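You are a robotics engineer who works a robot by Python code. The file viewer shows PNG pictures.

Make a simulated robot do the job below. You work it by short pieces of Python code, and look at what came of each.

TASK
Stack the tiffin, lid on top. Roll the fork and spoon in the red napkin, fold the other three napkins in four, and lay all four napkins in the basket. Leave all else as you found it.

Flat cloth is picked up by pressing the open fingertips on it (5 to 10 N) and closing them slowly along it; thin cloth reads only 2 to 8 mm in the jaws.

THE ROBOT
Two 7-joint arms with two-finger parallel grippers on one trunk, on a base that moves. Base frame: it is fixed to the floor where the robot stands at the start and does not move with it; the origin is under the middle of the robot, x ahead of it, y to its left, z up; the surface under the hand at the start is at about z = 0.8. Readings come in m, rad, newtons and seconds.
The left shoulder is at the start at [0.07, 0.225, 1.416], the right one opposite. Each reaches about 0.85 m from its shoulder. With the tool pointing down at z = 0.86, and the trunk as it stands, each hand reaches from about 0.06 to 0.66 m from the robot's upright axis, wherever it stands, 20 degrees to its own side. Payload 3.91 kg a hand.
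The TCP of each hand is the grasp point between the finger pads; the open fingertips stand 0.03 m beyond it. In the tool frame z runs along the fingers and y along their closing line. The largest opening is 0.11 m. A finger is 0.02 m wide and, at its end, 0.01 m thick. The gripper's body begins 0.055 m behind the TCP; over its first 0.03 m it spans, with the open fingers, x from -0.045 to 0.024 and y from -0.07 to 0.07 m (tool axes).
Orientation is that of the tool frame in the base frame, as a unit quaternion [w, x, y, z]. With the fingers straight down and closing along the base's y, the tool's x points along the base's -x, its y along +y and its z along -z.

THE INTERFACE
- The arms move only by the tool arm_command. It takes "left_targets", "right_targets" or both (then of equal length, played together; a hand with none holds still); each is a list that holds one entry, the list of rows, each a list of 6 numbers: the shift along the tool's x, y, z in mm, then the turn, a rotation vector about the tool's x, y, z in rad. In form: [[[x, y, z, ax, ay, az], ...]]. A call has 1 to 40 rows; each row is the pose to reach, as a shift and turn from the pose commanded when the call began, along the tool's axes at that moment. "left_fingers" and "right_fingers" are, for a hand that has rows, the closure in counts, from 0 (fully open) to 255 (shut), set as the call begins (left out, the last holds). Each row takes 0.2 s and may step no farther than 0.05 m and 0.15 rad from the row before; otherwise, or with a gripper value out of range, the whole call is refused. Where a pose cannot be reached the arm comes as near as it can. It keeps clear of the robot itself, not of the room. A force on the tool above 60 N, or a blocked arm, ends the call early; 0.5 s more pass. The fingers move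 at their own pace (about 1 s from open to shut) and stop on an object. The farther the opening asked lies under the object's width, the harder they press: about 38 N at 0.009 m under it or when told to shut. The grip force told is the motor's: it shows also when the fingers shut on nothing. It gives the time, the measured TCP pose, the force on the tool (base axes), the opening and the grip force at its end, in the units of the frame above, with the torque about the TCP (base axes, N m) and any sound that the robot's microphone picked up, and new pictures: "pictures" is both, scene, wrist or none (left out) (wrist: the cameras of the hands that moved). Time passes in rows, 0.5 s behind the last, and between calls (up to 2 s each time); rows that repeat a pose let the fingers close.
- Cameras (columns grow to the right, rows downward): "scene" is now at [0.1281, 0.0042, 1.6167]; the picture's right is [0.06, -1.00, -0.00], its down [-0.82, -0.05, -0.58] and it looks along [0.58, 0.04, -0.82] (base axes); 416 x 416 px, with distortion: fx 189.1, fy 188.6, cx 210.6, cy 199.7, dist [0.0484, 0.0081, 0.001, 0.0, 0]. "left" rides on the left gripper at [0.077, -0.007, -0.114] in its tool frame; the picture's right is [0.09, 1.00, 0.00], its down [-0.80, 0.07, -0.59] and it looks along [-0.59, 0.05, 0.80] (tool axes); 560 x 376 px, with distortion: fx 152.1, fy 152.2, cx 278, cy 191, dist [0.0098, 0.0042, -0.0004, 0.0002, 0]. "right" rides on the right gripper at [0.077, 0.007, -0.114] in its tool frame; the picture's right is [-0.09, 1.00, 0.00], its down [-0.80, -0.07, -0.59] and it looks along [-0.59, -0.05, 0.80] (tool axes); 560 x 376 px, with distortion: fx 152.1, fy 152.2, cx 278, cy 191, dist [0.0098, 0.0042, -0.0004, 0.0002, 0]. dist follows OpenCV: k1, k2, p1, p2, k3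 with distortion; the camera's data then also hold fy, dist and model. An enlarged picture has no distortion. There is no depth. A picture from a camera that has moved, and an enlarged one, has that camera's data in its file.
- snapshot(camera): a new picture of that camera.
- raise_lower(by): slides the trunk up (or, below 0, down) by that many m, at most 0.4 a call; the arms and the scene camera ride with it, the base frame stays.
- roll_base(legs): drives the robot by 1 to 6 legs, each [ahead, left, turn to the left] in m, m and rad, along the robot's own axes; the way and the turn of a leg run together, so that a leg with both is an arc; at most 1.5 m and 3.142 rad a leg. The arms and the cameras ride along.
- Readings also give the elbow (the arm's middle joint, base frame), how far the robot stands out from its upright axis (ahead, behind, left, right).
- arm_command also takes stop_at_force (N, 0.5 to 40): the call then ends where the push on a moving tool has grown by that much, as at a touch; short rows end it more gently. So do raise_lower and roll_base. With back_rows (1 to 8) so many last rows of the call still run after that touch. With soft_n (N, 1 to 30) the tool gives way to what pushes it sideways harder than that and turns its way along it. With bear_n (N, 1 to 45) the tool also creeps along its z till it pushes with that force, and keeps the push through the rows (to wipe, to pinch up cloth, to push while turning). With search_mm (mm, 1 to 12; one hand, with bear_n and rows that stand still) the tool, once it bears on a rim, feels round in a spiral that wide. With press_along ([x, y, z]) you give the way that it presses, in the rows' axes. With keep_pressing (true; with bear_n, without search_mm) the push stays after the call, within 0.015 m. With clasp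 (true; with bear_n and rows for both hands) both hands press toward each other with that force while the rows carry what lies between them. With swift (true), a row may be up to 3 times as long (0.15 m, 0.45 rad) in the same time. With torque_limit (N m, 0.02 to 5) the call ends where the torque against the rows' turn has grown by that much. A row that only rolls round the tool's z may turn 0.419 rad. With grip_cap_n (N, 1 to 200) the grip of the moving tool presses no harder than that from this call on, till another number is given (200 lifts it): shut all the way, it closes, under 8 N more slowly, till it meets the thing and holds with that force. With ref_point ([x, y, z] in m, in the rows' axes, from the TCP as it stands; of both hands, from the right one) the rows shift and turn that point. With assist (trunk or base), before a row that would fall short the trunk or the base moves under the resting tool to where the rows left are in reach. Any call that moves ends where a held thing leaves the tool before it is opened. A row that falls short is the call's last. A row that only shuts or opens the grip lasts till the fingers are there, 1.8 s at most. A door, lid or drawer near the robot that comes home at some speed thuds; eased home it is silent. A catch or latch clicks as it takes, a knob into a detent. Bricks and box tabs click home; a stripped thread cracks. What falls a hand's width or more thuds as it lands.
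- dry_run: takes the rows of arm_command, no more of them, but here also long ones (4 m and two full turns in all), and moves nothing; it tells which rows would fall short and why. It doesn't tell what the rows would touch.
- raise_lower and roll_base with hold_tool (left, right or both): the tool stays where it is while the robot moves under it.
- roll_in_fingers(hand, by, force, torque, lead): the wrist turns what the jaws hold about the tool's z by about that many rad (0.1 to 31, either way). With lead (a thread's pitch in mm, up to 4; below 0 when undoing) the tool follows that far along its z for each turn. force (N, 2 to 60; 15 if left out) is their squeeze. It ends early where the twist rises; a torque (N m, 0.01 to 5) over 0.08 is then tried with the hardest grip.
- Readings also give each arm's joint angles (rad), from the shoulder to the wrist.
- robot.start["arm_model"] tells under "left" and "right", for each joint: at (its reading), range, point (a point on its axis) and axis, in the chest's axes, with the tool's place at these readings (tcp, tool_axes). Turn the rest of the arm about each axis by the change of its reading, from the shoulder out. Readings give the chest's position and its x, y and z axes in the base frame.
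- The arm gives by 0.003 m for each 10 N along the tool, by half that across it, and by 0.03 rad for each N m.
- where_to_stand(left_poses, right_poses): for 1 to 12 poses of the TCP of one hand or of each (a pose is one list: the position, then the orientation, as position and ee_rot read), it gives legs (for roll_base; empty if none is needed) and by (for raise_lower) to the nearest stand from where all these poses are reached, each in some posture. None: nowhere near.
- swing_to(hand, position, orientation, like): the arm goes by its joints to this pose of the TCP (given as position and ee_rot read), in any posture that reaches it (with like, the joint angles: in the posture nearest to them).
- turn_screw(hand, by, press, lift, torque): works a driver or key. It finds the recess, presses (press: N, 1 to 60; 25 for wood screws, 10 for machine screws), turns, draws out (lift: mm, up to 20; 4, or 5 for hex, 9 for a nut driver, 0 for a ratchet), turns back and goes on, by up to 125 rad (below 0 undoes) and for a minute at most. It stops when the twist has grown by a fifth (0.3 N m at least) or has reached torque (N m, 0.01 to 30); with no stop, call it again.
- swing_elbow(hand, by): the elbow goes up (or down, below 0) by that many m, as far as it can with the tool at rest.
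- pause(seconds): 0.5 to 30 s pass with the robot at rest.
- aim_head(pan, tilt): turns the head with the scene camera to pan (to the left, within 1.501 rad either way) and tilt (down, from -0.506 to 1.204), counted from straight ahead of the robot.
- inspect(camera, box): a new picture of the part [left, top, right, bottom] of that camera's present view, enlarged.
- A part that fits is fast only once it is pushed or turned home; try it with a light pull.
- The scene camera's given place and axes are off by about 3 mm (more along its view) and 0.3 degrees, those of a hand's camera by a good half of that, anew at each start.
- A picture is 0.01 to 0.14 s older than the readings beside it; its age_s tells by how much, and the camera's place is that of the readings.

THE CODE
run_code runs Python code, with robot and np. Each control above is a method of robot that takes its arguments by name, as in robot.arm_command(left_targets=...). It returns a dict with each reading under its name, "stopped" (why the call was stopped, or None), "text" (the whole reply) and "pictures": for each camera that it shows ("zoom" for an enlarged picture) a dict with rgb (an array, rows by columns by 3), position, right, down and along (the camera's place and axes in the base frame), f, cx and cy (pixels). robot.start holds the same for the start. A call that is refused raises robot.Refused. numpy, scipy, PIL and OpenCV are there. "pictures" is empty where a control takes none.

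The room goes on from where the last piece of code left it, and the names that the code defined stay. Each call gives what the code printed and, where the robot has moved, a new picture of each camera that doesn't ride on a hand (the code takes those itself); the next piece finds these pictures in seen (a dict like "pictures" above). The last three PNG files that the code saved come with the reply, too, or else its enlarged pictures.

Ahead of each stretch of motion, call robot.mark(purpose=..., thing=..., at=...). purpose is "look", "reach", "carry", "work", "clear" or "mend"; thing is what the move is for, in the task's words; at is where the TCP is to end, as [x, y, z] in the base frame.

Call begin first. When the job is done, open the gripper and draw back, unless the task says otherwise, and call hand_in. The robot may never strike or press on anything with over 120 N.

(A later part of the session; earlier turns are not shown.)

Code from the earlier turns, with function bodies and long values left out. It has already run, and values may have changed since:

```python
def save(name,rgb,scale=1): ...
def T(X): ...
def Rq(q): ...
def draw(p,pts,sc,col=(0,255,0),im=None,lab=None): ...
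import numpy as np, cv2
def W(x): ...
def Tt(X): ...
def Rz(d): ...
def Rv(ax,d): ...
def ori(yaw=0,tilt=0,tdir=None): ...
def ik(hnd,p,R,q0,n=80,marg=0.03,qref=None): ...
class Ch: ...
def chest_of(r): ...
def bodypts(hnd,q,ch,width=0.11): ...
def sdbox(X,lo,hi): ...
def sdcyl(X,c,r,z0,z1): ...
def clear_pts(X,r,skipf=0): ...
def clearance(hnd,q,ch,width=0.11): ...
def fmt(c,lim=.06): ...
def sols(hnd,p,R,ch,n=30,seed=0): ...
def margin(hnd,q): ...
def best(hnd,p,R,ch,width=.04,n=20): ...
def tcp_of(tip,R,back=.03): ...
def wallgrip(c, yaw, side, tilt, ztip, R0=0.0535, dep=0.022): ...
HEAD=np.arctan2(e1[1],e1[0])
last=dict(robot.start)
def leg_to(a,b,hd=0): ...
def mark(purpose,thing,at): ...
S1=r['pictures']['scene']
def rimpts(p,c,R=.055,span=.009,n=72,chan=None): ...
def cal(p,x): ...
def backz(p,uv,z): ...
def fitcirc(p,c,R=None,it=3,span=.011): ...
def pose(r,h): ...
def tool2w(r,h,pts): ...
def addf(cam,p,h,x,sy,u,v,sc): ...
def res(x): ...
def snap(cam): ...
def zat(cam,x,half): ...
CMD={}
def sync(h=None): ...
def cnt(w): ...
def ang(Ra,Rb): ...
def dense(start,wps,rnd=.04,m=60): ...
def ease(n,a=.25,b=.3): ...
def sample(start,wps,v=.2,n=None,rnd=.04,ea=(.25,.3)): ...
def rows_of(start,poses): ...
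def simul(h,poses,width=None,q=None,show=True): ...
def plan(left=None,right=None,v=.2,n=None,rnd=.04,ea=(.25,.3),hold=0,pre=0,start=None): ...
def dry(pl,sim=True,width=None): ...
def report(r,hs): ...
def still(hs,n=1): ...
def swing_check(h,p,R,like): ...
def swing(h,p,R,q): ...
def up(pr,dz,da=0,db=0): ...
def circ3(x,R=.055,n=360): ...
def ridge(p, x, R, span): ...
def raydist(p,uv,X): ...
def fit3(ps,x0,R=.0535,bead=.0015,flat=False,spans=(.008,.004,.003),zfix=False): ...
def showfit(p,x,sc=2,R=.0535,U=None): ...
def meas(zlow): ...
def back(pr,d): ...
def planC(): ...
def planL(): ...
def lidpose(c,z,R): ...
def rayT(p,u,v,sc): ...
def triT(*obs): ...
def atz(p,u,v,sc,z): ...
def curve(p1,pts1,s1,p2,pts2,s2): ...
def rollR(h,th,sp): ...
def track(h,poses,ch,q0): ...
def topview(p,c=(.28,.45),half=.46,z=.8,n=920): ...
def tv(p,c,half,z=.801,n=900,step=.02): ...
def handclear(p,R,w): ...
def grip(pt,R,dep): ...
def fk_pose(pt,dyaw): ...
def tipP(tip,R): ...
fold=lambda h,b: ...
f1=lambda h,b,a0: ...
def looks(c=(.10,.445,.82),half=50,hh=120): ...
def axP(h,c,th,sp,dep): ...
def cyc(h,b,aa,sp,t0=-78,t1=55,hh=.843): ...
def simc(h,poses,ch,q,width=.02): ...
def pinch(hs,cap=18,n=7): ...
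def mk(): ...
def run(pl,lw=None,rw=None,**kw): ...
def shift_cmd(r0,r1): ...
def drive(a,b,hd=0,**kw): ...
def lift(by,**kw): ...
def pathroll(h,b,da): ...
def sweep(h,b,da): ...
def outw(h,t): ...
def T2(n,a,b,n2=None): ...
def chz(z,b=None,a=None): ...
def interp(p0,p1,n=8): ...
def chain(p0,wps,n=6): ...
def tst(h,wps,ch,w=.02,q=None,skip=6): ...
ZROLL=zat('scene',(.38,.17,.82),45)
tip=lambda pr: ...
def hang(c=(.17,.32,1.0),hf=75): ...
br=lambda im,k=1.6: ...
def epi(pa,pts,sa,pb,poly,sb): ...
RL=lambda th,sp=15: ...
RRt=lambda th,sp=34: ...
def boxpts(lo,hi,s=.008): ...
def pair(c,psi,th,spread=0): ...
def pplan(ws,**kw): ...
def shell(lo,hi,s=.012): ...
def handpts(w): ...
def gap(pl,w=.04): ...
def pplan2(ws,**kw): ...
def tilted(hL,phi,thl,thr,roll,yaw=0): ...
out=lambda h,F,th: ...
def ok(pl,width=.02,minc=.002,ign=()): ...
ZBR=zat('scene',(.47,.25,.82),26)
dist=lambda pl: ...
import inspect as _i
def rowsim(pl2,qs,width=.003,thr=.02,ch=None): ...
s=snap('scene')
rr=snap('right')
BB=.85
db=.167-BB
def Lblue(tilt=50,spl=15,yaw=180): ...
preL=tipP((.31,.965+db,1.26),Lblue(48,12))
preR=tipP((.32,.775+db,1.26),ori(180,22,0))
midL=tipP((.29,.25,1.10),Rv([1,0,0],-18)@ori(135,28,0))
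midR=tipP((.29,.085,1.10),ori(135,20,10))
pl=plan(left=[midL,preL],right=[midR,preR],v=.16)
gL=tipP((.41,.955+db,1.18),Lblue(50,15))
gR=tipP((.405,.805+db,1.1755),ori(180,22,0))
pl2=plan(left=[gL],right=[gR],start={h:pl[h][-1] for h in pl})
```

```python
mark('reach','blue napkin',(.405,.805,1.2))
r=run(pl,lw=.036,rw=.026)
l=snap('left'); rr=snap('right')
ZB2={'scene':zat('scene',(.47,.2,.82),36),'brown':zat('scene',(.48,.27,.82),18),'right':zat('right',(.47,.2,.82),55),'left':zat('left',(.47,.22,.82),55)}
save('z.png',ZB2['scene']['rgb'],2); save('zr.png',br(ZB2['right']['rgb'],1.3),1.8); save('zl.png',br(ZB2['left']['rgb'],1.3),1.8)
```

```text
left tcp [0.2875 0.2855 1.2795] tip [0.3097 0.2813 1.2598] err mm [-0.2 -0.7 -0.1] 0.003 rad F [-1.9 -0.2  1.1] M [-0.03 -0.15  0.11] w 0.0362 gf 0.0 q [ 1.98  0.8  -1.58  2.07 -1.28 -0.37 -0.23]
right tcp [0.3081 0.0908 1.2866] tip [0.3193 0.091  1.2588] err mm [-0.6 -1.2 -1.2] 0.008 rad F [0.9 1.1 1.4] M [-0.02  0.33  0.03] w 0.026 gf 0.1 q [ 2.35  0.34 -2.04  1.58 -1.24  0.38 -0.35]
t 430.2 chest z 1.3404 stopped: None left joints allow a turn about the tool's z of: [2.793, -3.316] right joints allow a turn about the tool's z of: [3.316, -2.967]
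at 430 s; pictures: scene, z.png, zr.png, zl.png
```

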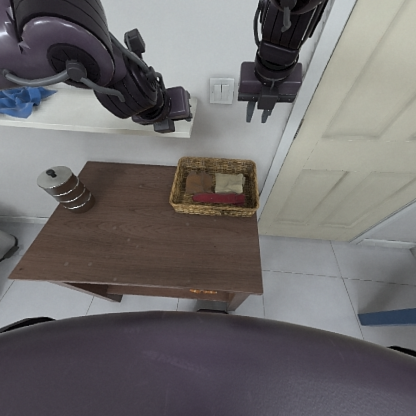

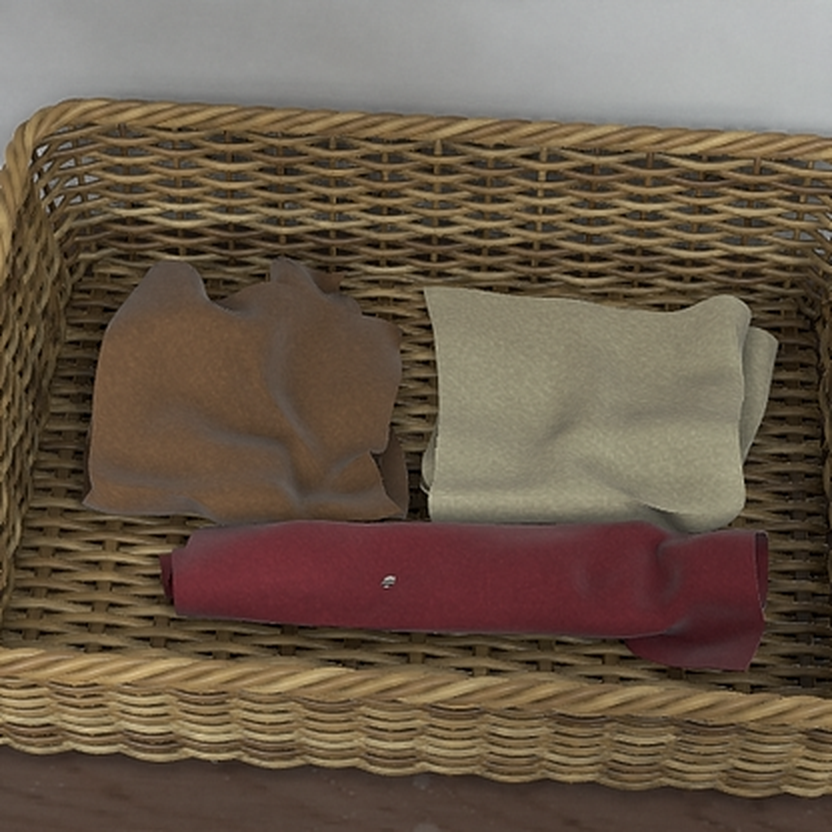

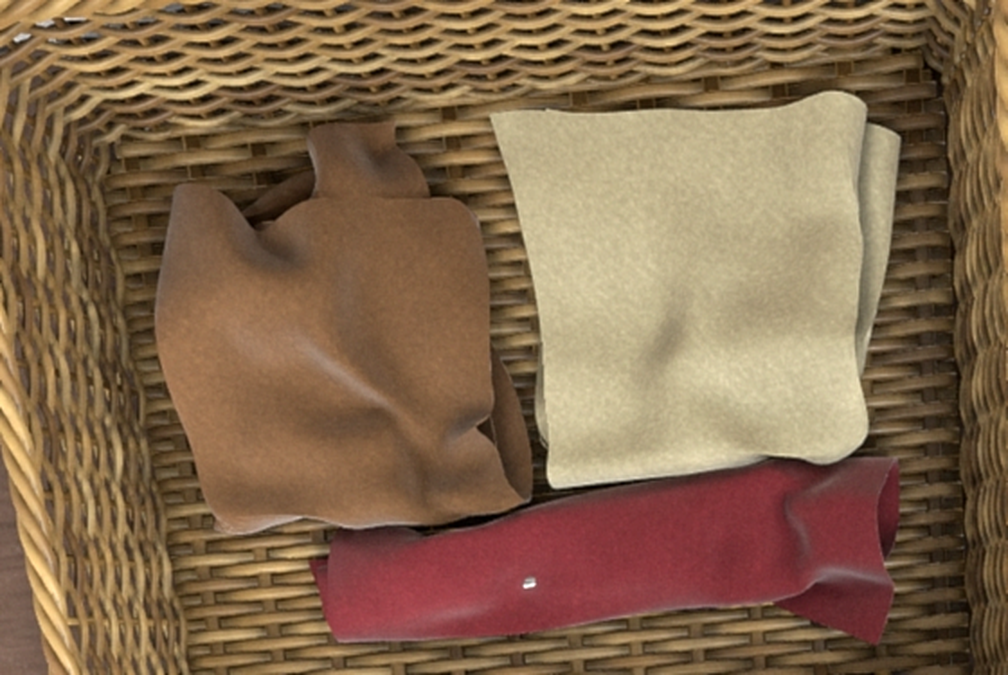

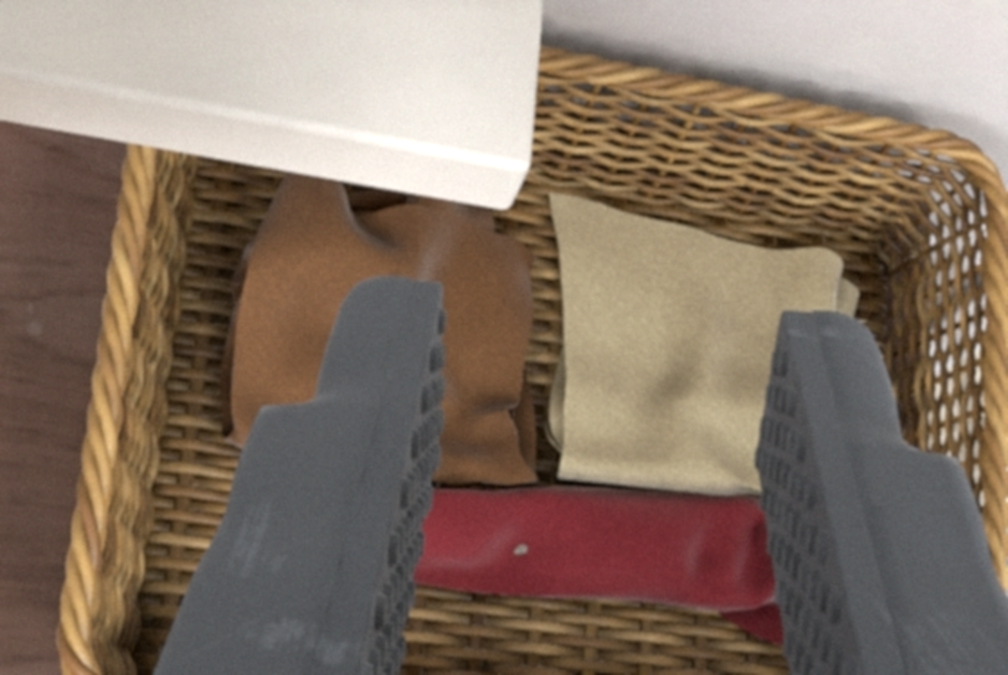

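```python
print(triT((ZB2['scene'],389,581,2),(ZB2['right'],529,583,1.8)))
print(type(ZROLL), ZROLL.keys() if isinstance(ZROLL,dict) else len(ZROLL)); print(type(ZBR), ZBR.keys() if isinstance(ZBR,dict) else len(ZBR))
def getp(v): 
    return [v] if isinstance(v,dict) and 'rgb' in v else [x for x in (v.values() if isinstance(v,dict) else v)]
ps=getp(ZROLL)[:1]+getp(ZBR)[:1]+[ZB2['scene']]
ims=[tv(p,(.385,.18),.15,.825,n=900)[280:620] for p in ps]
save('cmp.png',np.vstack(ims),1)
save('zb.png',br(ZB2['brown']['rgb'],1.3),2)
```

```text
(array([0.3755, 0.2024, 0.8256]), [0.001, 0.001])
<class 'dict'> dict_keys(['position', 'right', 'down', 'along', 'f', 'cx', 'cy', 'age_s', 'rgb'])
<class 'dict'> dict_keys(['position', 'right', 'down', 'along', 'f', 'cx', 'cy', 'age_s', 'rgb'])
at 430 s; pictures: cmp.png, zb.png
```

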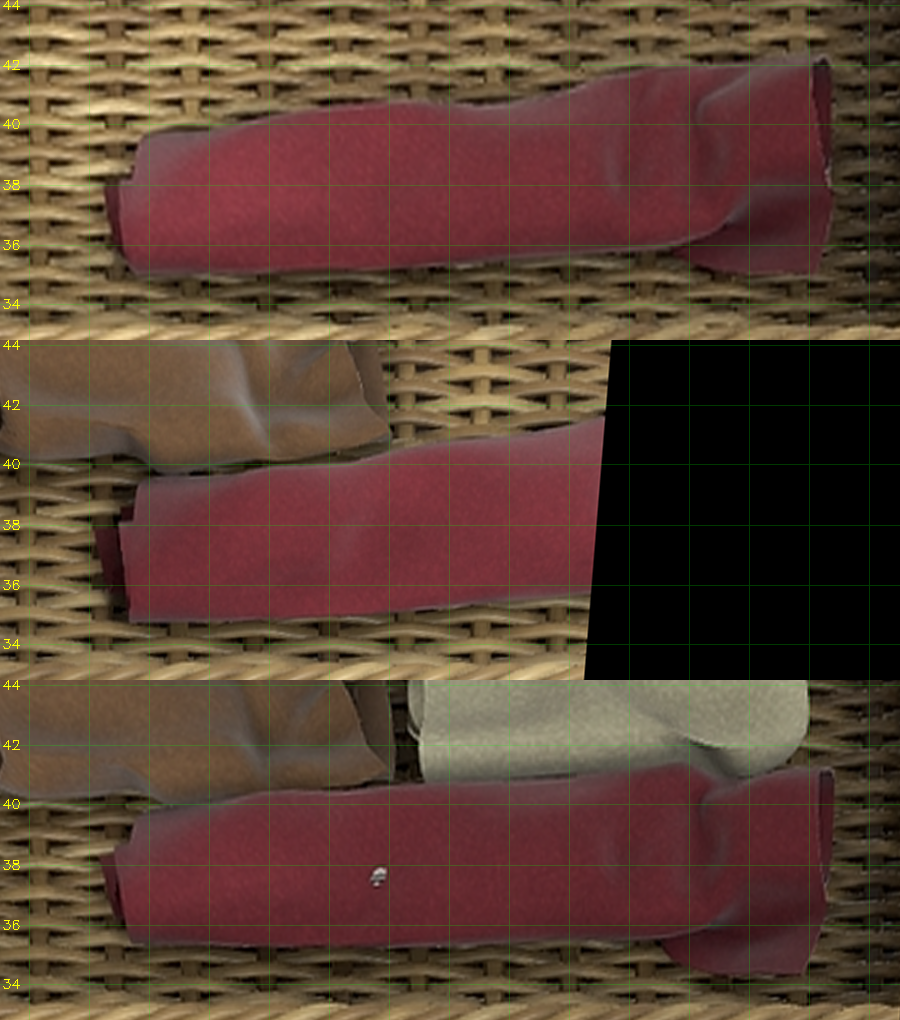

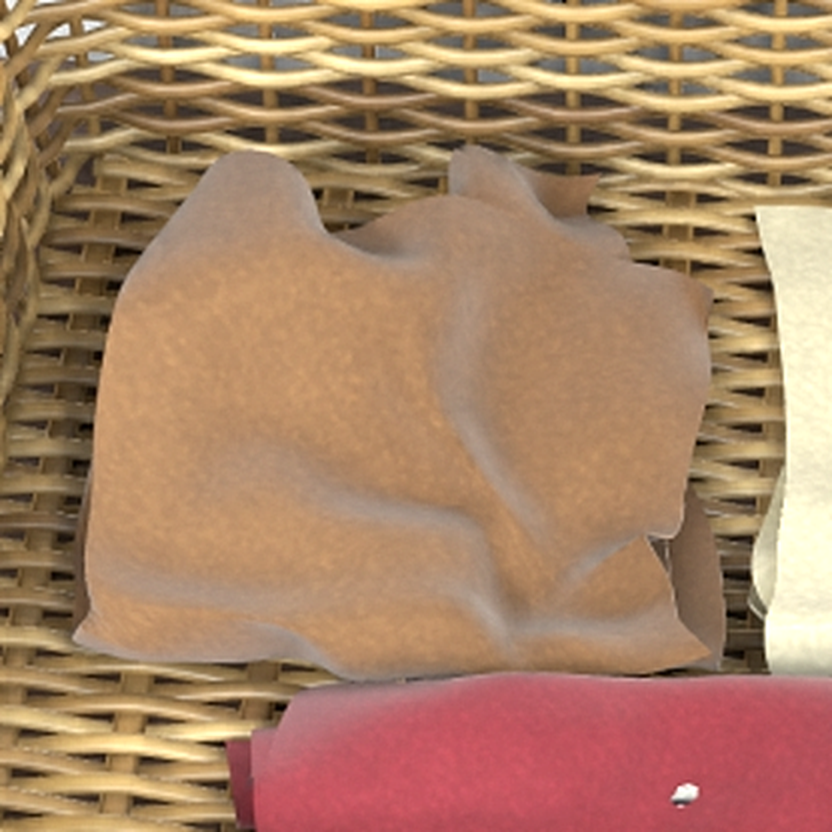

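```python
r=drive(-.265,BB)
l=snap('left'); rr=snap('right')
ZBL={'scene':zat('scene',(.45,.87,1.18),45),'right':zat('right',(.43,.84,1.175),70),'left':zat('left',(.43,.92,1.18),70)}
save('z.png',ZBL['scene']['rgb'],2); save('zr.png',br(ZBL['right']['rgb'],1.2),1.8); save('zl.png',br(ZBL['left']['rgb'],1.2),1.8)
```

```text
left tcp [0.2836 0.9491 1.2796] tip [0.3058 0.9448 1.2599] err mm [-0.2 -0.7 -0.1] 0.003 rad F [-1.3 -1.2 -0.5] M [ 0.07 -0.08  0.08] w 0.0362 gf 0.1 q [ 1.98  0.8  -1.58  2.07 -1.28 -0.37 -0.23]
right tcp [0.303  0.7546 1.2869] tip [0.3141 0.7547 1.259 ] err mm [-0.3 -0.5 -0.5] 0.004 rad F [1.4 2.3 1.8] M [-0.23  0.47 -0.01] w 0.026 gf 0.1 q [ 2.35  0.34 -2.04  1.57 -1.24  0.38 -0.35]
t 434.5 chest z 1.3404 stopped: None
base [-0.2674  0.8417  0.    ] -0.06260735508274404
at 434 s; pictures: scene, z.png, zr.png, zl.png
```

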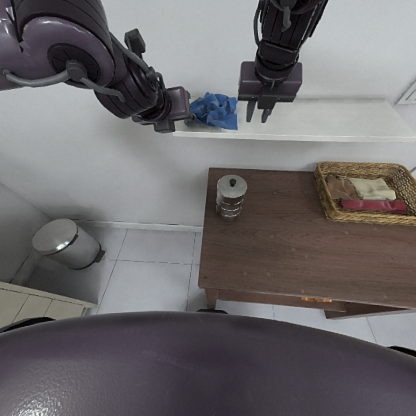

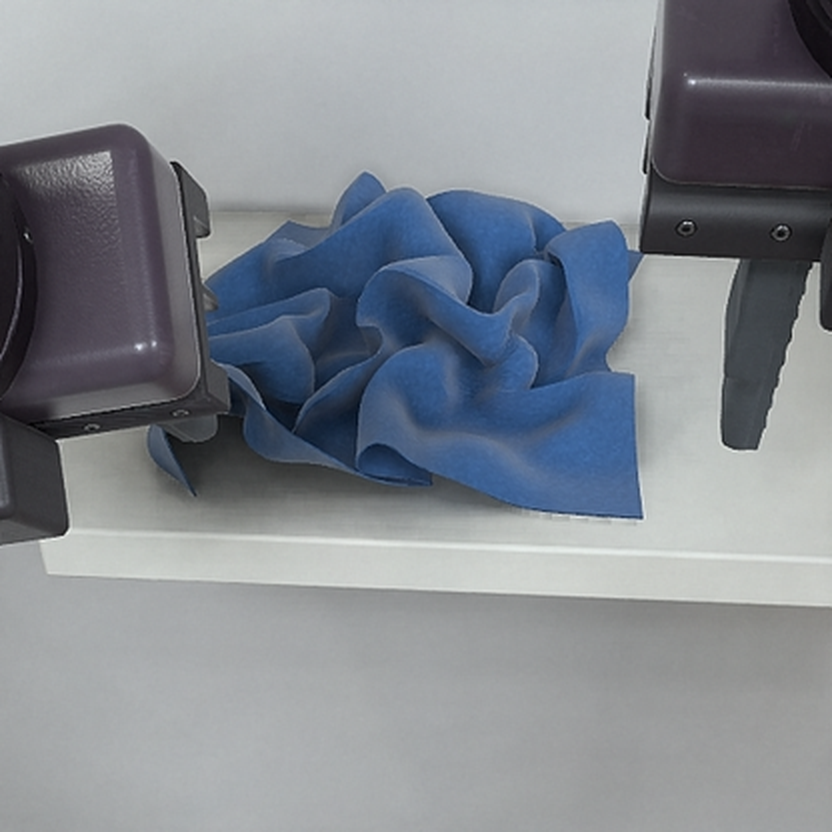

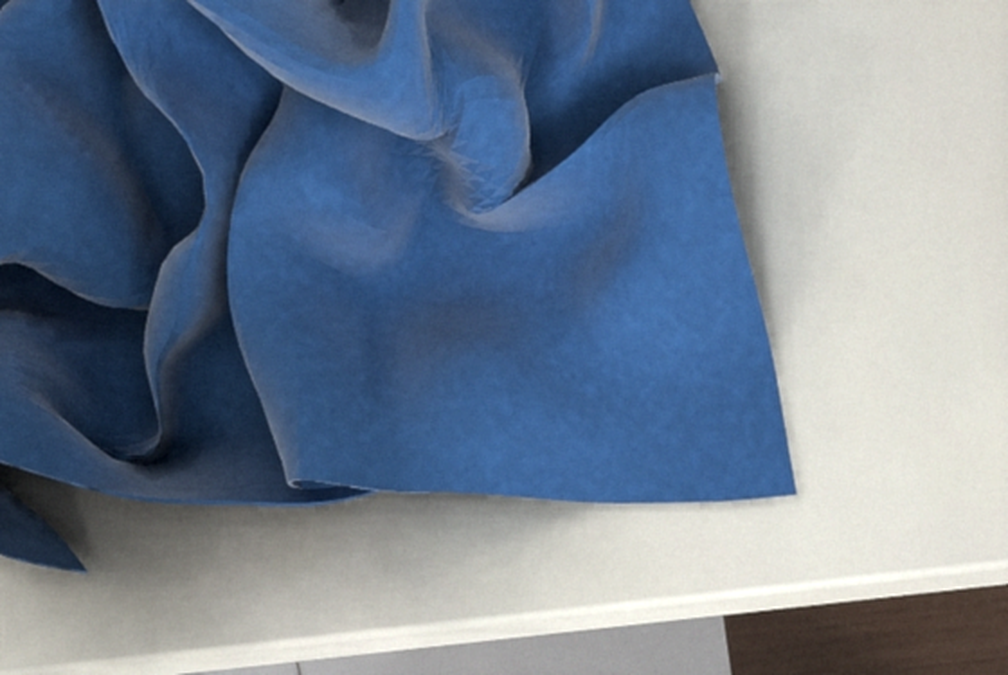

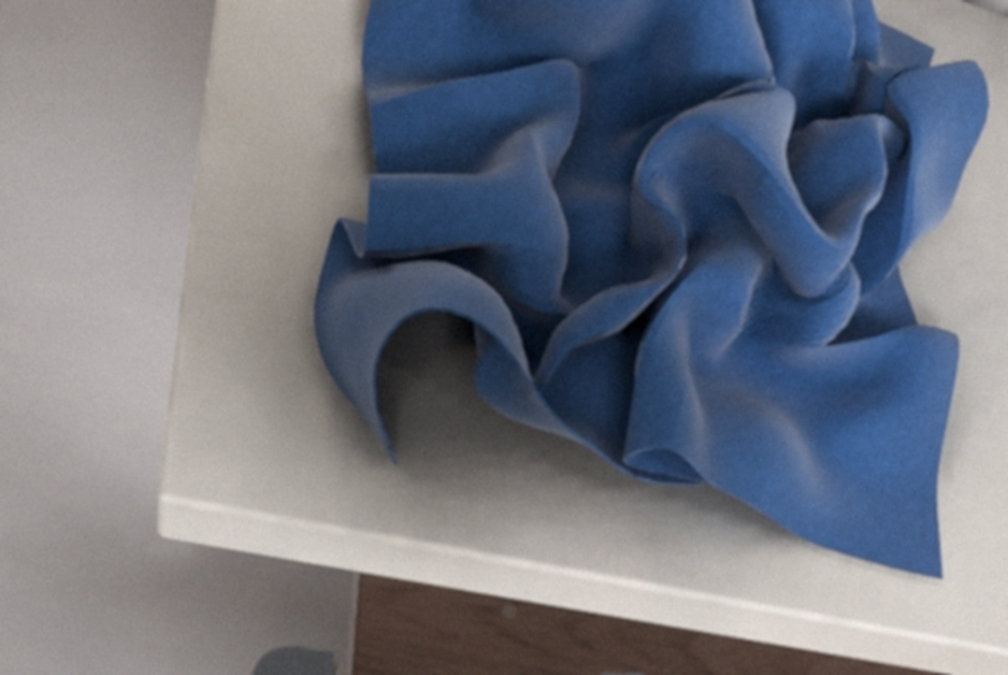

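```python
zs,zr,zl=ZBL['scene'],ZBL['right'],ZBL['left']
print('FR corner',triT((zs,642,519,2),(zr,796,493,1.8),(zl,941,577,1.8)))
print('arch corner',triT((zs,196,497,2),(zr,86,571,1.8),(zl,396,464,1.8)))
zr2=zat('right',(.42,.94,1.19),35); zl2=zat('left',(.42,.95,1.19),35)
save('zr.png',br(zr2['rgb'],1.4),1.8); save('zl.png',br(zl2['rgb'],1.3),1.8)
save('t.png',tv(zr,(.43,.83),.07,1.170,step=.01),1)
```

```text
FR corner (array([0.3968, 0.7871, 1.1692]), [0.0009, 0.0009, 0.0002])
arch corner (array([0.3973, 0.9416, 1.1707]), [0.0007, 0.0005, 0.0004])
at 434 s; pictures: zr.png, zl.png, t.png
```

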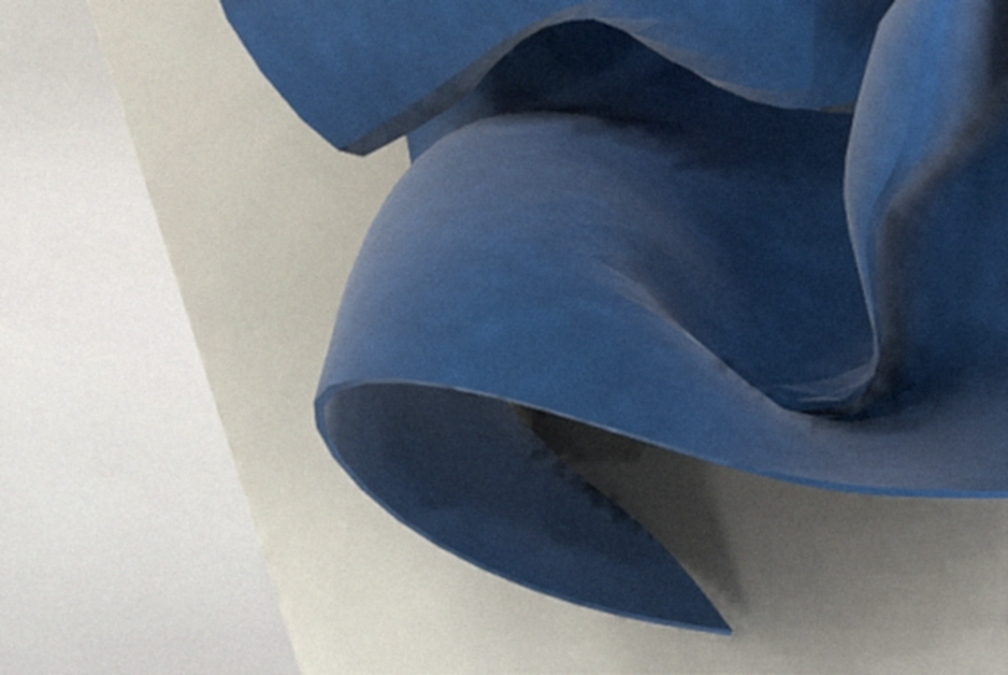

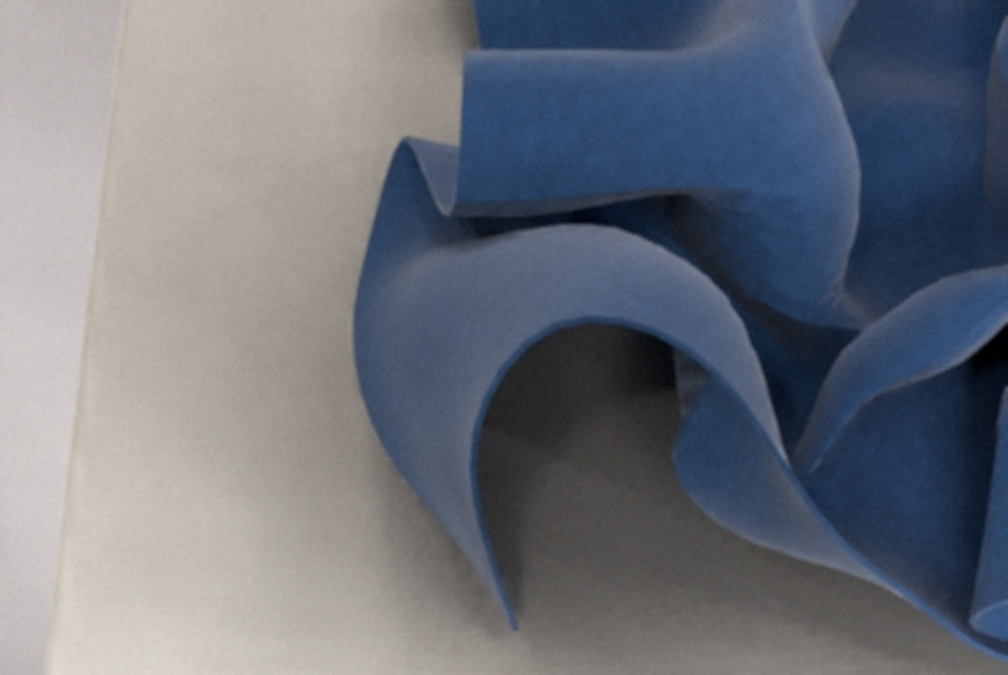

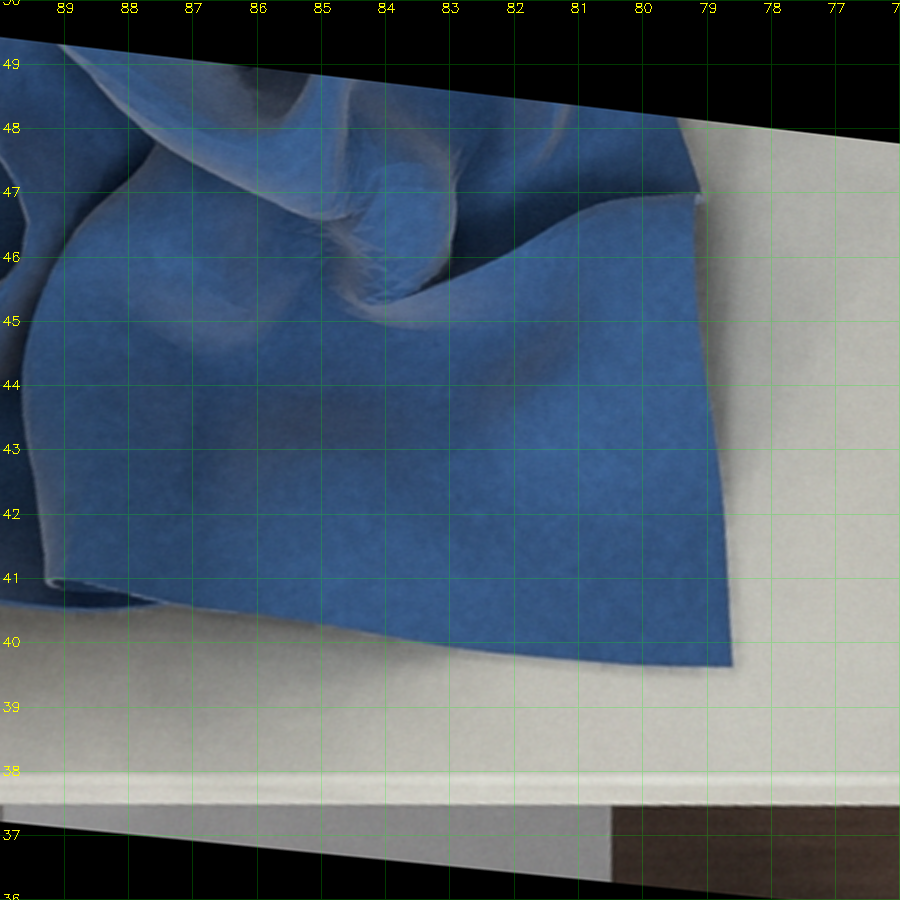

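```python
A=np.array([(731,631),(650,618),(560,595),(470,560),(400,518),(345,465),(320,420),(322,395),(350,384),(420,385),(510,401),(620,435),(740,470),(850,490)],float)
B=np.array([(516,629),(497,580),(480,520),(473,460),(485,400),(515,352),(560,325),(605,319),(660,335),(720,380),(780,460),(830,530),(900,595)],float)
from scipy.interpolate import splprep,splev
tck,_=splprep(B.T,s=0); Bd=np.array(splev(np.linspace(0,1,160),tck)).T
for a_ in A:
    res=[triT((zr2,a_[0],a_[1],1.8),(zl2,b_[0],b_[1],1.8)) for b_ in Bd]
    e=np.array([r_[1][0] for r_ in res]); idx=[i for i in range(len(e)) if (i==0 or e[i]<=e[i-1]) and (i==len(e)-1 or e[i]<e[i+1]) and e[i]<.0012]
    print(a_,[(res[i][0].round(4).tolist(),round(e[i],4)) for i in idx])
for u,v in [(731,631),(680,560),(620,505),(560,450),(515,405)]: print(atz(zr2,u,v,1.8,1.169))
for u,v in [(516,629),(470,560),(410,490),(360,380),(365,260),(405,138)]: print(atz(zl2,u,v,1.8,1.171))
```

```text
[731. 631.] [([0.3974, 0.9418, 1.1696], np.float64(0.0001)), ([0.3868, 0.9104, 1.2098], np.float64(0.0001))]
[650. 618.] [([0.3977, 0.945, 1.1762], np.float64(0.0)), ([0.3879, 0.9156, 1.2125], np.float64(0.0))]
[560. 595.] [([0.399, 0.9483, 1.1831], np.float64(0.0)), ([0.3897, 0.9206, 1.2158], np.float64(0.0))]
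[470. 560.] [([0.4012, 0.951, 1.1895], np.float64(0.0001)), ([0.3925, 0.9253, 1.2186], np.float64(0.0001))]
[400. 518.] [([0.404, 0.9521, 1.1949], np.float64(0.0)), ([0.3959, 0.9293, 1.2198], np.float64(0.0001))]
[345. 465.] [([0.4074, 0.9511, 1.2003], np.float64(0.0001)), ([0.4009, 0.934, 1.2186], np.float64(0.0001))]
[320. 420.] [([0.4098, 0.9484, 1.2043], np.float64(0.0)), ([0.4093, 0.9464, 1.2068], np.float64(0.0004)), ([0.4091, 0.9456, 1.2078], np.float64(0.0005)), ([0.406, 0.9387, 1.2146], np.float64(0.0))]
[322. 395.] [([0.4098, 0.9424, 1.2097], np.float64(0.0)), ([0.4092, 0.941, 1.211], np.float64(0.0001)), ([0.4083, 0.9393, 1.2126], np.float64(0.0004))]
[350. 384.] [([0.413, 0.9458, 1.2028], np.float64(0.0)), ([0.4127, 0.9449, 1.2039], np.float64(0.0001)), ([0.4106, 0.9401, 1.2091], np.float64(0.0)), ([0.4099, 0.9388, 1.2103], np.float64(0.0002))]
[420. 385.] [([0.4162, 0.9487, 1.192], np.float64(0.0001)), ([0.4099, 0.9338, 1.2088], np.float64(0.0001))]
[510. 401.] [([0.4178, 0.9496, 1.1807], np.float64(0.0001)), ([0.4088, 0.9281, 1.2062], np.float64(0.0))]
[620. 435.] [([0.4176, 0.9484, 1.1693], np.float64(0.0001)), ([0.4063, 0.9218, 1.2024], np.float64(0.0))]
[740. 470.] [([0.4164, 0.9447, 1.1579], np.float64(0.0001)), ([0.4037, 0.9149, 1.1973], np.float64(0.0001))]
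[850. 490.] [([0.4164, 0.9403, 1.1471], np.float64(0.0001)), ([0.4025, 0.9085, 1.192], np.float64(0.0001))]
[0.3975 0.9422 1.169 ]
[0.405  0.9457 1.169 ]
[0.4109 0.9507 1.169 ]
[0.4168 0.9556 1.169 ]
[0.4216 0.9591 1.169 ]
[0.3966 0.9421 1.171 ]
[0.4044 0.9482 1.171 ]
[0.4119 0.956  1.171 ]
[0.425 0.963 1.171]
[0.4413 0.9637 1.171 ]
[0.4595 0.9601 1.171 ]
at 434 s; pictures: none, as the robot has not moved
```

```python
FRc=np.array([.3968,.787,1.169]); dg=np.array([.707,.707,0]); ex=np.array([.707,-.707,0])
def gRp(t,yaw=135):
    dg=np.array([np.cos(np.radians(yaw-90)),np.sin(np.radians(yaw-90)),0]); ex=np.array([dg[1],-dg[0],0])
    c=FRc+np.array([.707,.707,0])*.019+ex*min(.007,t*.0006); c[2]=1.172+.01*np.sin(np.radians(t))
    return tipP(c,ori(yaw,t,yaw-180))
for tl_,yl,tr_ in [(78,186,0),(78,186,12),(78,180,20),(70,183,12)]:
    RL=Lblue(tl_,0,yl); gL=tipP((.415,.951,1.181),RL); gR=gRp(tr_)
    aL=tipP(np.array((.415,.951,1.181))-RL[:,2]*.055,RL); aR=up(gR,.04)
    pl=plan(left=[aL,gL],right=[aR,gR],v=.1); print(tl_,yl,tr_,len(pl['left'])); ok(pl,.03)
```

```text
78 186 0 21
 sim left 21 rows err 0.0002 margin 0.20 {'shelf': 0.003} q [ 1.93  0.44 -2.19  1.8  -0.71 -1.12 -0.34]
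 sim right 21 rows err 0.0378 margin 0.03 {'shelf': -0.002} q [ 1.98 -0.24 -2.54  0.59 -1.16  1.11  0.11]
  TOO CLOSE right {'shelf': -0.0024050777451829486}
 dry: right hand would fall short: row 13, 14, 15, 16, 17, 18, 19, 20, 21 (row 13: joint 3 at its end (1 is at the shoulder); short by 0.005 m and 0.035 rad; another posture of the arm reaches the last pose; with assist the robot looks for a place from which the rows are in reach)
 gap 0.072
78 186 12 20
 sim left 20 rows err 0.0002 margin 0.20 {'shelf': 0.003} q [ 1.93  0.44 -2.19  1.8  -0.71 -1.12 -0.34]
 sim right 20 rows err 0.0197 margin 0.03 {'shelf': -0.0} q [ 1.87 -0.37 -2.54  0.33 -1.39  0.88 -0.1 ]
  TOO CLOSE right {'shelf': -0.00010734496696618301}
 dry: right hand would fall short: row 14, 15, 16, 17, 18, 19, 20 (row 14: joint 3 at its end (1 is at the shoulder); short by 0.008 m and 0.052 rad; another posture of the arm reaches the last pose; with assist the robot looks for a place from which the rows are in reach)
 gap 0.059
78 180 20 20
 sim left 20 rows err 0.0002 margin 0.20 {'shelf': 0.003} q [ 1.94  0.57 -2.25  1.86 -0.29 -1.07 -0.75]
 sim right 20 rows err 0.0103 margin 0.03 {'shelf': 0.002} q [ 1.94 -0.37 -2.54  0.5  -1.32  0.77  0.05]
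 dry: right hand would fall short: row 14, 15, 16, 17, 18, 19, 20 (row 14: the arm would meet the robot's body; short by 0.003 m and 0.017 rad; another posture of the arm reaches the last pose; with assist the robot looks for a place from which the rows are in reach)
 gap 0.056
70 183 12 20
 sim left 20 rows err 0.0002 margin 0.20 {'shelf': 0.004} q [ 1.85  0.58 -2.    1.81 -0.71 -0.97 -0.57]
 sim right 20 rows err 0.0197 margin 0.03 {'shelf': -0.0} q [ 1.87 -0.37 -2.54  0.33 -1.39  0.88 -0.1 ]
  TOO CLOSE right {'shelf': -0.00010734496696618301}
 dry: right hand would fall short: row 14, 15, 16, 17, 18, 19, 20 (row 14: joint 3 at its end (1 is at the shoulder); short by 0.008 m and 0.052 rad; another posture of the arm reaches the last pose; with assist the robot looks for a place from which the rows are in reach)
 gap 0.056
at 434 s; pictures: scene
```

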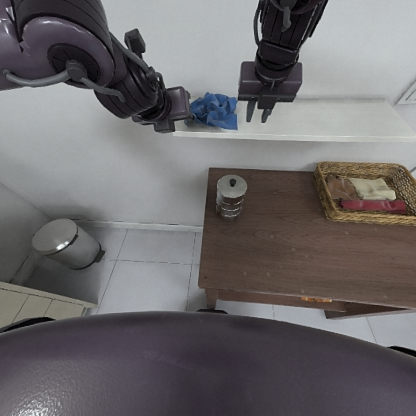

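```python
def chshift(da=0,db=0,dz=0):
    r=dict(last); r['chest position']=list(np.array(last['chest position'])+W([da,db,dz])-W([0,0,0])); return chest_of(r)
def simsh(h,poses,sh,width=.03,q=None):
    ch=chshift(*sh); q=np.array(last[h+'_joint angles']) if q is None else q
    return simc(h,poses,ch,q,width)
for sh in [(0,0,0),(0,0,.09),(0,.06,.09)]:
  for tr_,yw in [(0,135),(12,135),(20,135),(18,155),(22,180)]:
    gR=gRp(tr_,yw); aR=up(gR,.04)
    p0=up(CMD['right'],sh[2],sh[0],sh[1])
    print(sh,tr_,yw,simsh('right',chain(p0,[aR,gR],8),sh))
```

```text
(0, 0, 0) 0 135 (0.0481, 0.03, {'shelf': -0.002}, array([ 2. , -0.2, -2.5,  0.7, -1.1,  1.1,  0.2]))
(0, 0, 0) 12 135 (0.0225, 0.03, {'shelf': -0.0}, array([ 1.9, -0.4, -2.5,  0.3, -1.4,  0.9, -0.1]))
(0, 0, 0) 20 135 (0.0127, 0.03, {'shelf': 0.002}, array([ 1.9, -0.4, -2.5,  0.5, -1.3,  0.8,  0. ]))
(0, 0, 0) 18 155 (0.0002, 0.1, {'shelf': 0.003}, array([ 2. , -0.2, -2.3,  0.6, -1.3,  0.6, -0.3]))
(0, 0, 0) 22 180 (0.0, 0.24, {'shelf': 0.003}, array([ 2.1,  0. , -2.2,  1. , -1.1,  0.4, -0.5]))
(0, 0, 0.09) 0 135 (0.0335, 0.03, {'shelf': 0.001}, array([ 1.8, -0.2, -2.5,  0.6, -1. ,  1. ,  0.2]))
(0, 0, 0.09) 12 135 (0.0101, 0.03, {'shelf': 0.002}, array([ 1.7, -0.4, -2.5,  0.3, -1.3,  0.8, -0. ]))
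(0, 0, 0.09) 20 135 (0.0029, 0.03, {'shelf': 0.003}, array([ 1.8, -0.4, -2.5,  0.5, -1.2,  0.6,  0.1]))
(0, 0, 0.09) 18 155 (0.0001, 0.21, {'shelf': 0.003}, array([ 1.8, -0.2, -2.3,  0.7, -1.2,  0.4, -0.2]))
(0, 0, 0.09) 22 180 (0.0, 0.26, {'shelf': 0.003}, array([ 1.9,  0. , -2.2,  1.1, -1. ,  0.3, -0.4]))
(0, 0.06, 0.09) 0 135 (0.0211, 0.03, {'shelf': 0.001}, array([ 1.8, -0.1, -2.5,  0.6, -1. ,  1. ,  0.1]))
(0, 0.06, 0.09) 12 135 (0.0001, 0.12, {'shelf': 0.003}, array([ 1.8, -0.2, -2.4,  0.5, -1.3,  0.6, -0.1]))
(0, 0.06, 0.09) 20 135 (0.0001, 0.14, {'shelf': 0.003}, array([ 1.8, -0.1, -2.3,  0.7, -1.3,  0.4,  0.1]))
(0, 0.06, 0.09) 18 155 (0.0, 0.24, {'shelf': 0.003}, array([ 1.9,  0. , -2.2,  0.9, -1.1,  0.3, -0.2]))
(0, 0.06, 0.09) 22 180 (0.0, 0.26, {'shelf': 0.003}, array([ 1.9,  0.2, -2.2,  1.2, -0.9,  0.2, -0.5]))
at 434 s; pictures: none, as the robot has not moved
```

```python
def gRp(t,yaw):
    dg=np.array([np.cos(np.radians(yaw-90)),np.sin(np.radians(yaw-90)),0]); ex=np.array([dg[1],-dg[0],0])
    c=FRc+dg*.018+ex*(.008+.001); c[2]=1.172+.01*np.sin(np.radians(t))
    return tipP(c,ori(yaw,t,yaw-180))
RL=Lblue(76,0,186); tL=np.array((.415,.951,1.181)); gL=tipP(tL,RL); aL=tipP(tL-RL[:,2]*.05,RL)
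for t,yw in [(23,148),(22,150),(22,153)]:
    gR=gRp(t,yw); aR=up(gR,.035); print(tip(gR))
    pl=plan(left=[aL,gL],right=[aR,gR],v=.1); ok(pl,.03)
bc=.84
hangL=tipP((.14,bc+.112,1.20),Rv([0,1,0],-8)@ori(90,22,-90)); hangR=tipP((.14,bc-.112,1.20),rollR('right',-8,22))
print(hangL[1].round(2),hangR[1].round(2))
mL=tipP((.37,.955,1.23),Rz(-10)@Lblue(65,5,180)); mR=tipP((.37,.785,1.23),ori(140,22,-15))
pl2=plan(left=[up(gL,.02),mL,hangL],right=[up(gR,.02),mR,hangR],start={h:pl[h][-1] for h in pl},v=.1)
for h in pl: simul(h,pl[h]+pl2[h],.003,None,True)
print(gap(pl2,.003).min())
```

```text
[0.414  0.7975 1.1759]
 sim left 16 rows err 0.0002 margin 0.20 {'shelf': 0.003} q [ 1.9   0.48 -2.13  1.8  -0.73 -1.09 -0.39]
 sim right 16 rows err 0.0002 margin 0.11 {'shelf': 0.003} q [ 1.99 -0.24 -2.27  0.69 -1.32  0.47 -0.11]
 dry: every row is in reach
 gap 0.04
[0.4136 0.7981 1.1757]
 sim left 16 rows err 0.0002 margin 0.20 {'shelf': 0.003} q [ 1.9   0.48 -2.13  1.8  -0.73 -1.09 -0.39]
 sim right 16 rows err 0.0002 margin 0.12 {'shelf': 0.003} q [ 1.99 -0.22 -2.26  0.7  -1.31  0.48 -0.14]
 dry: every row is in reach
 gap 0.042
[0.413  0.799  1.1757]
 sim left 16 rows err 0.0002 margin 0.20 {'shelf': 0.003} q [ 1.9   0.48 -2.13  1.8  -0.73 -1.09 -0.39]
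 sim right 16 rows err 0.0002 margin 0.15 {'shelf': 0.003} q [ 2.01 -0.19 -2.24  0.76 -1.29  0.46 -0.16]
 dry: every row is in reach
 gap 0.043
[[-0.05 -0.99  0.13]
 [-0.93  0.   -0.37]
 [ 0.37 -0.14 -0.92]] [[ 0.05 -0.99  0.13]
 [-0.93  0.    0.37]
 [-0.37 -0.14 -0.92]]
 sim left 59 rows err 0.0002 margin 0.20 {'shelf': 0.003} q [ 2.59  0.92 -2.25  2.25 -0.89  0.52 -1.74]
 sim right 59 rows err 0.0002 margin 0.08 {'shelf': 0.003} q [ 2.04  1.01 -1.62  2.21 -1.27  0.4   1.31]
0.042
at 434 s; pictures: scene
```

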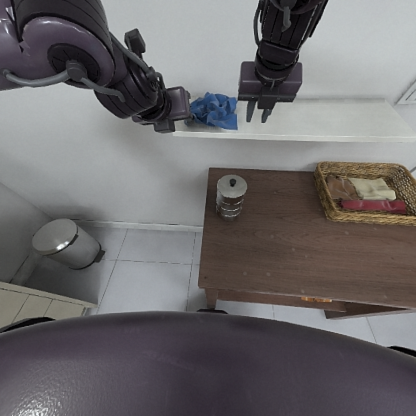

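```python
gR=gRp(22,151); aR=up(gR,.016); aL=tipP(tL-RL[:,2]*.032,RL)
pl=plan(left=[tipP(tL-RL[:,2]*.07+[0,0,.008],RL),aL],right=[up(gR,.045,-.012),aR],v=.11)
mark('reach','blue napkin',(.41,.80,1.2))
if ok(pl,.03):
    run(pl,lw=.03)
    zl=zat('left',(.41,.95,1.18),45); zr=zat('right',(.405,.795,1.17),45)
    save('zl.png',br(zl['rgb'],1.3),1.8); save('zr.png',br(zr['rgb'],1.3),1.8); save('t.png',tv(zr,(.41,.80),.04,1.169,step=.01),1)
```

```text
sim left 14 rows err 0.0002 margin 0.19 {'shelf': 0.011} q [ 1.9   0.49 -2.06  1.89 -0.94 -1.14 -0.23]
 sim right 14 rows err 0.0002 margin 0.11 {'shelf': 0.019} q [ 2.02 -0.23 -2.27  0.69 -1.32  0.51 -0.17]
 dry: every row is in reach
 gap 0.059
left tcp [0.3547 0.9448 1.1961] tip [0.3836 0.9478 1.1888] err mm [-0.5  0.1  0.1] 0.006 rad F [-1.2 -0.8  2.5] M [-0.01  0.24  0.05] w 0.0302 gf 0.0 q [ 1.89  0.5  -2.04  1.91 -0.98 -1.16 -0.21]
right tcp [0.4042 0.8036 1.2205] tip [0.414  0.7983 1.1926] err mm [ 0.6 -0.3  0.9] 0.006 rad F [1.1 0.9 2.2] M [-0.04  0.32 -0.1 ] w 0.026 gf 0.1 q [ 2.04 -0.19 -2.22  0.75 -1.33  0.47 -0.16]
t 438.3 chest z 1.3406 stopped: None left joints allow a turn about the tool's z of: [3.316, -6.283] right joints allow a turn about the tool's z of: [3.316, -3.142]
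at 438 s; pictures: scene, zl.png, zr.png, t.png
```

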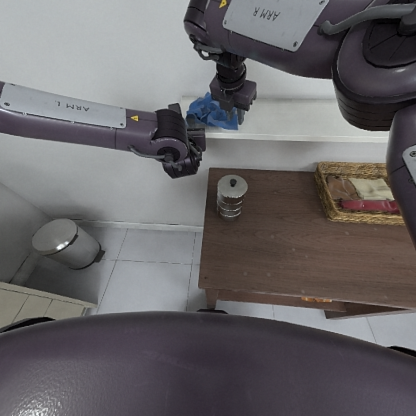

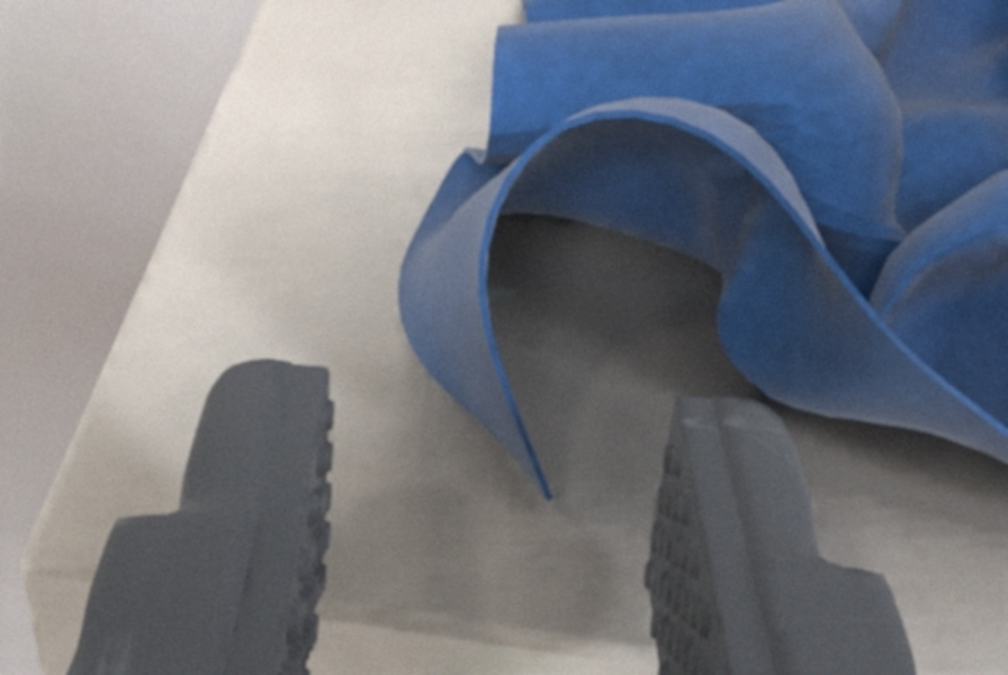

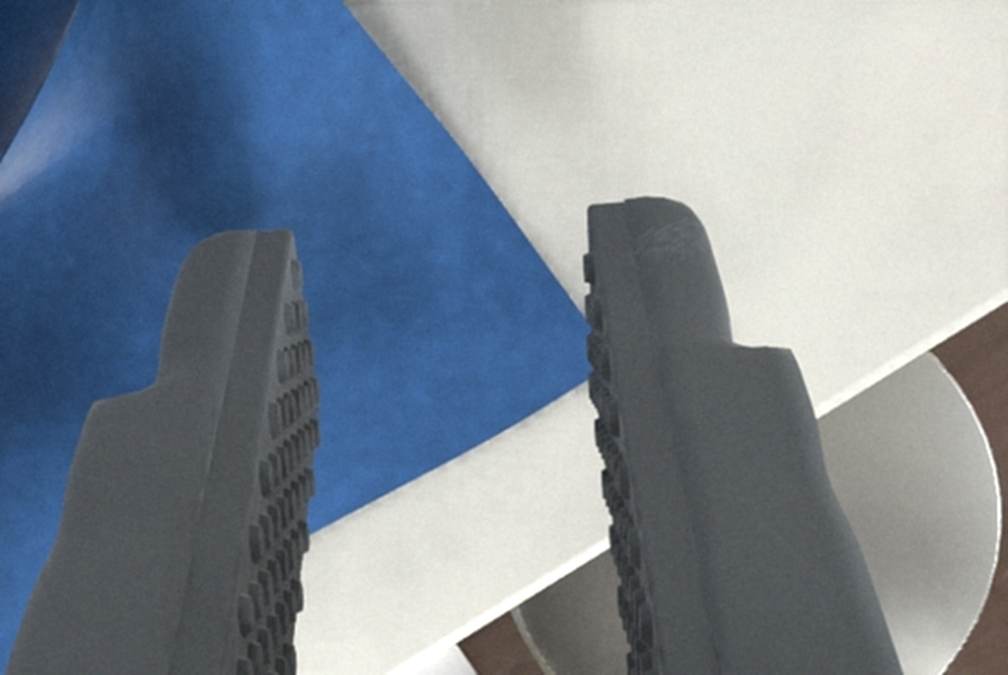

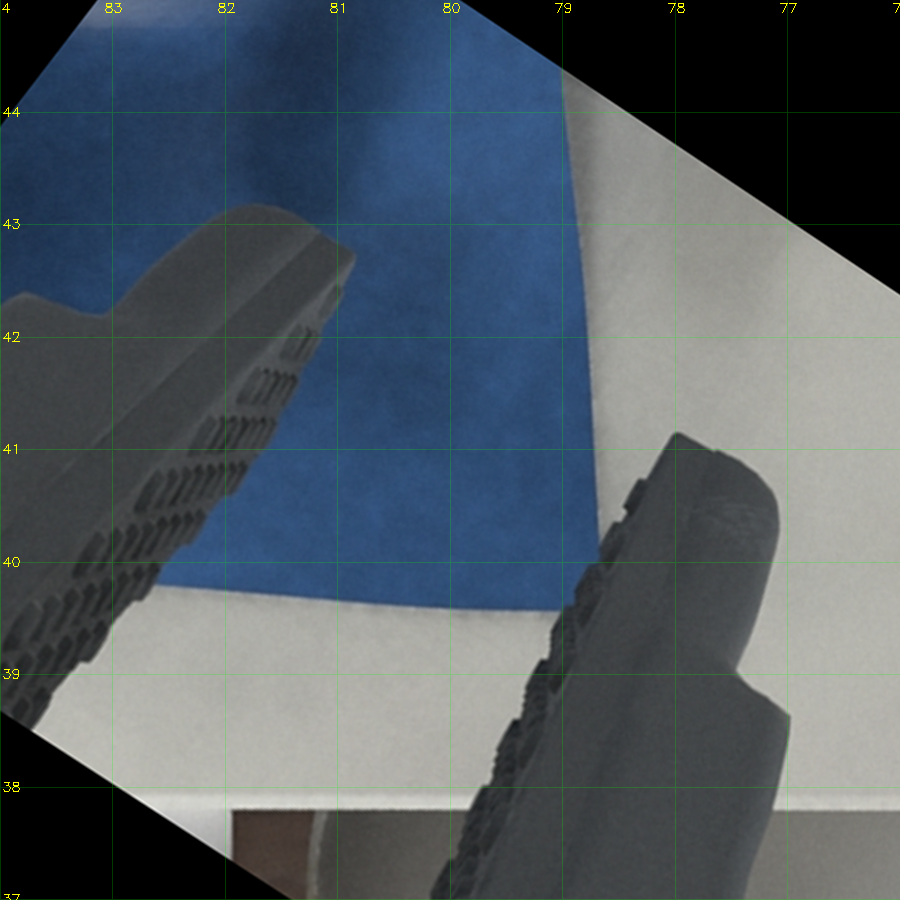

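```python
gL=tipP(tL+[0.001,-.001,0],RL)
pl=plan(left=[gL],right=[up(gR,.001)],v=.05)
if ok(pl,.03,.001):
    run(pl)
    run(still(['left'],6),lw=0,grip_cap_n=24)
    pinch(['right'],cap=24)
    zl=zat('left',(.41,.95,1.18),50); zr=zat('right',(.405,.80,1.17),50)
    save('zl.png',br(zl['rgb'],1.3),1.8); save('zr.png',br(zr['rgb'],1.3),1.8); save('z.png',zat('scene',(.42,.87,1.18),35)['rgb'],2)
```

```text
sim left 5 rows err 0.0001 margin 0.40 {'shelf': 0.003} q [ 1.94  0.43 -2.17  1.79 -0.77 -1.07 -0.31]
 sim right 5 rows err 0.0000 margin 0.14 {'shelf': 0.004} q [ 2.   -0.2  -2.24  0.73 -1.31  0.45 -0.15]
 dry: every row is in reach
 gap 0.041
left tcp [0.3869 0.9477 1.1881] tip [0.4158 0.9508 1.1808] err mm [-0.2  0.8 -0.2] 0.004 rad F [-3.9 -1.   1. ] M [-0.22 -0.13  0.08] w 0.0302 gf 0.0 q [ 1.94  0.45 -2.15  1.81 -0.79 -1.08 -0.31]
right tcp [0.4035 0.8037 1.2045] tip [0.4133 0.7984 1.1766] err mm [-0.  -0.1 -0.1] 0.006 rad F [1.4 1.  1.8] M [-0.08  0.37  0.1 ] w 0.026 gf 0.1 q [ 2.02 -0.17 -2.21  0.78 -1.31  0.43 -0.13]
t 439.5 chest z 1.3406 stopped: None left joints allow a turn about the tool's z of: [3.142, -6.283] right joints allow a turn about the tool's z of: [3.316, -3.142]
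left tcp [0.3861 0.9473 1.1878] tip [0.415  0.9502 1.1805] err mm [-1.   0.3 -0.5] 0.004 rad F [-2.3 -1.9  1.1] M [-0.01  0.01  0.19] w 0.0018 gf 23.2 q [ 1.94  0.45 -2.15  1.81 -0.78 -1.09 -0.31]
t 442.1 chest z 1.3406 stopped: None left joints allow a turn about the tool's z of: [3.142, -6.283]
right tcp [0.4046 0.8032 1.2026] tip [0.4145 0.7979 1.1748] err mm [ 1.  -0.7 -2. ] 0.005 rad F [0.3 2.6 6.8] M [-0.24  0.49  0.03] w 0.026 gf 0.1 q [ 2.01 -0.18 -2.22  0.78 -1.31  0.43 -0.14]
t 443.1 chest z 1.3407 stopped: None right joints allow a turn about the tool's z of: [3.316, -3.142]
  (synced right )
right tcp [0.4059 0.803  1.2026] tip [0.4158 0.7977 1.1748] err mm [ 1.3 -0.1  0. ] 0.002 rad F [1.1 2.4 7.6] M [-0.19  0.29  0.06] w 0.0014 gf 23.7 q [ 2.   -0.18 -2.22  0.77 -1.31  0.43 -0.14]
t 445.7 chest z 1.3406 stopped: None right joints allow a turn about the tool's z of: [3.316, -3.142]
  (synced right )
at 446 s; pictures: scene, zl.png, zr.png, z.png
```

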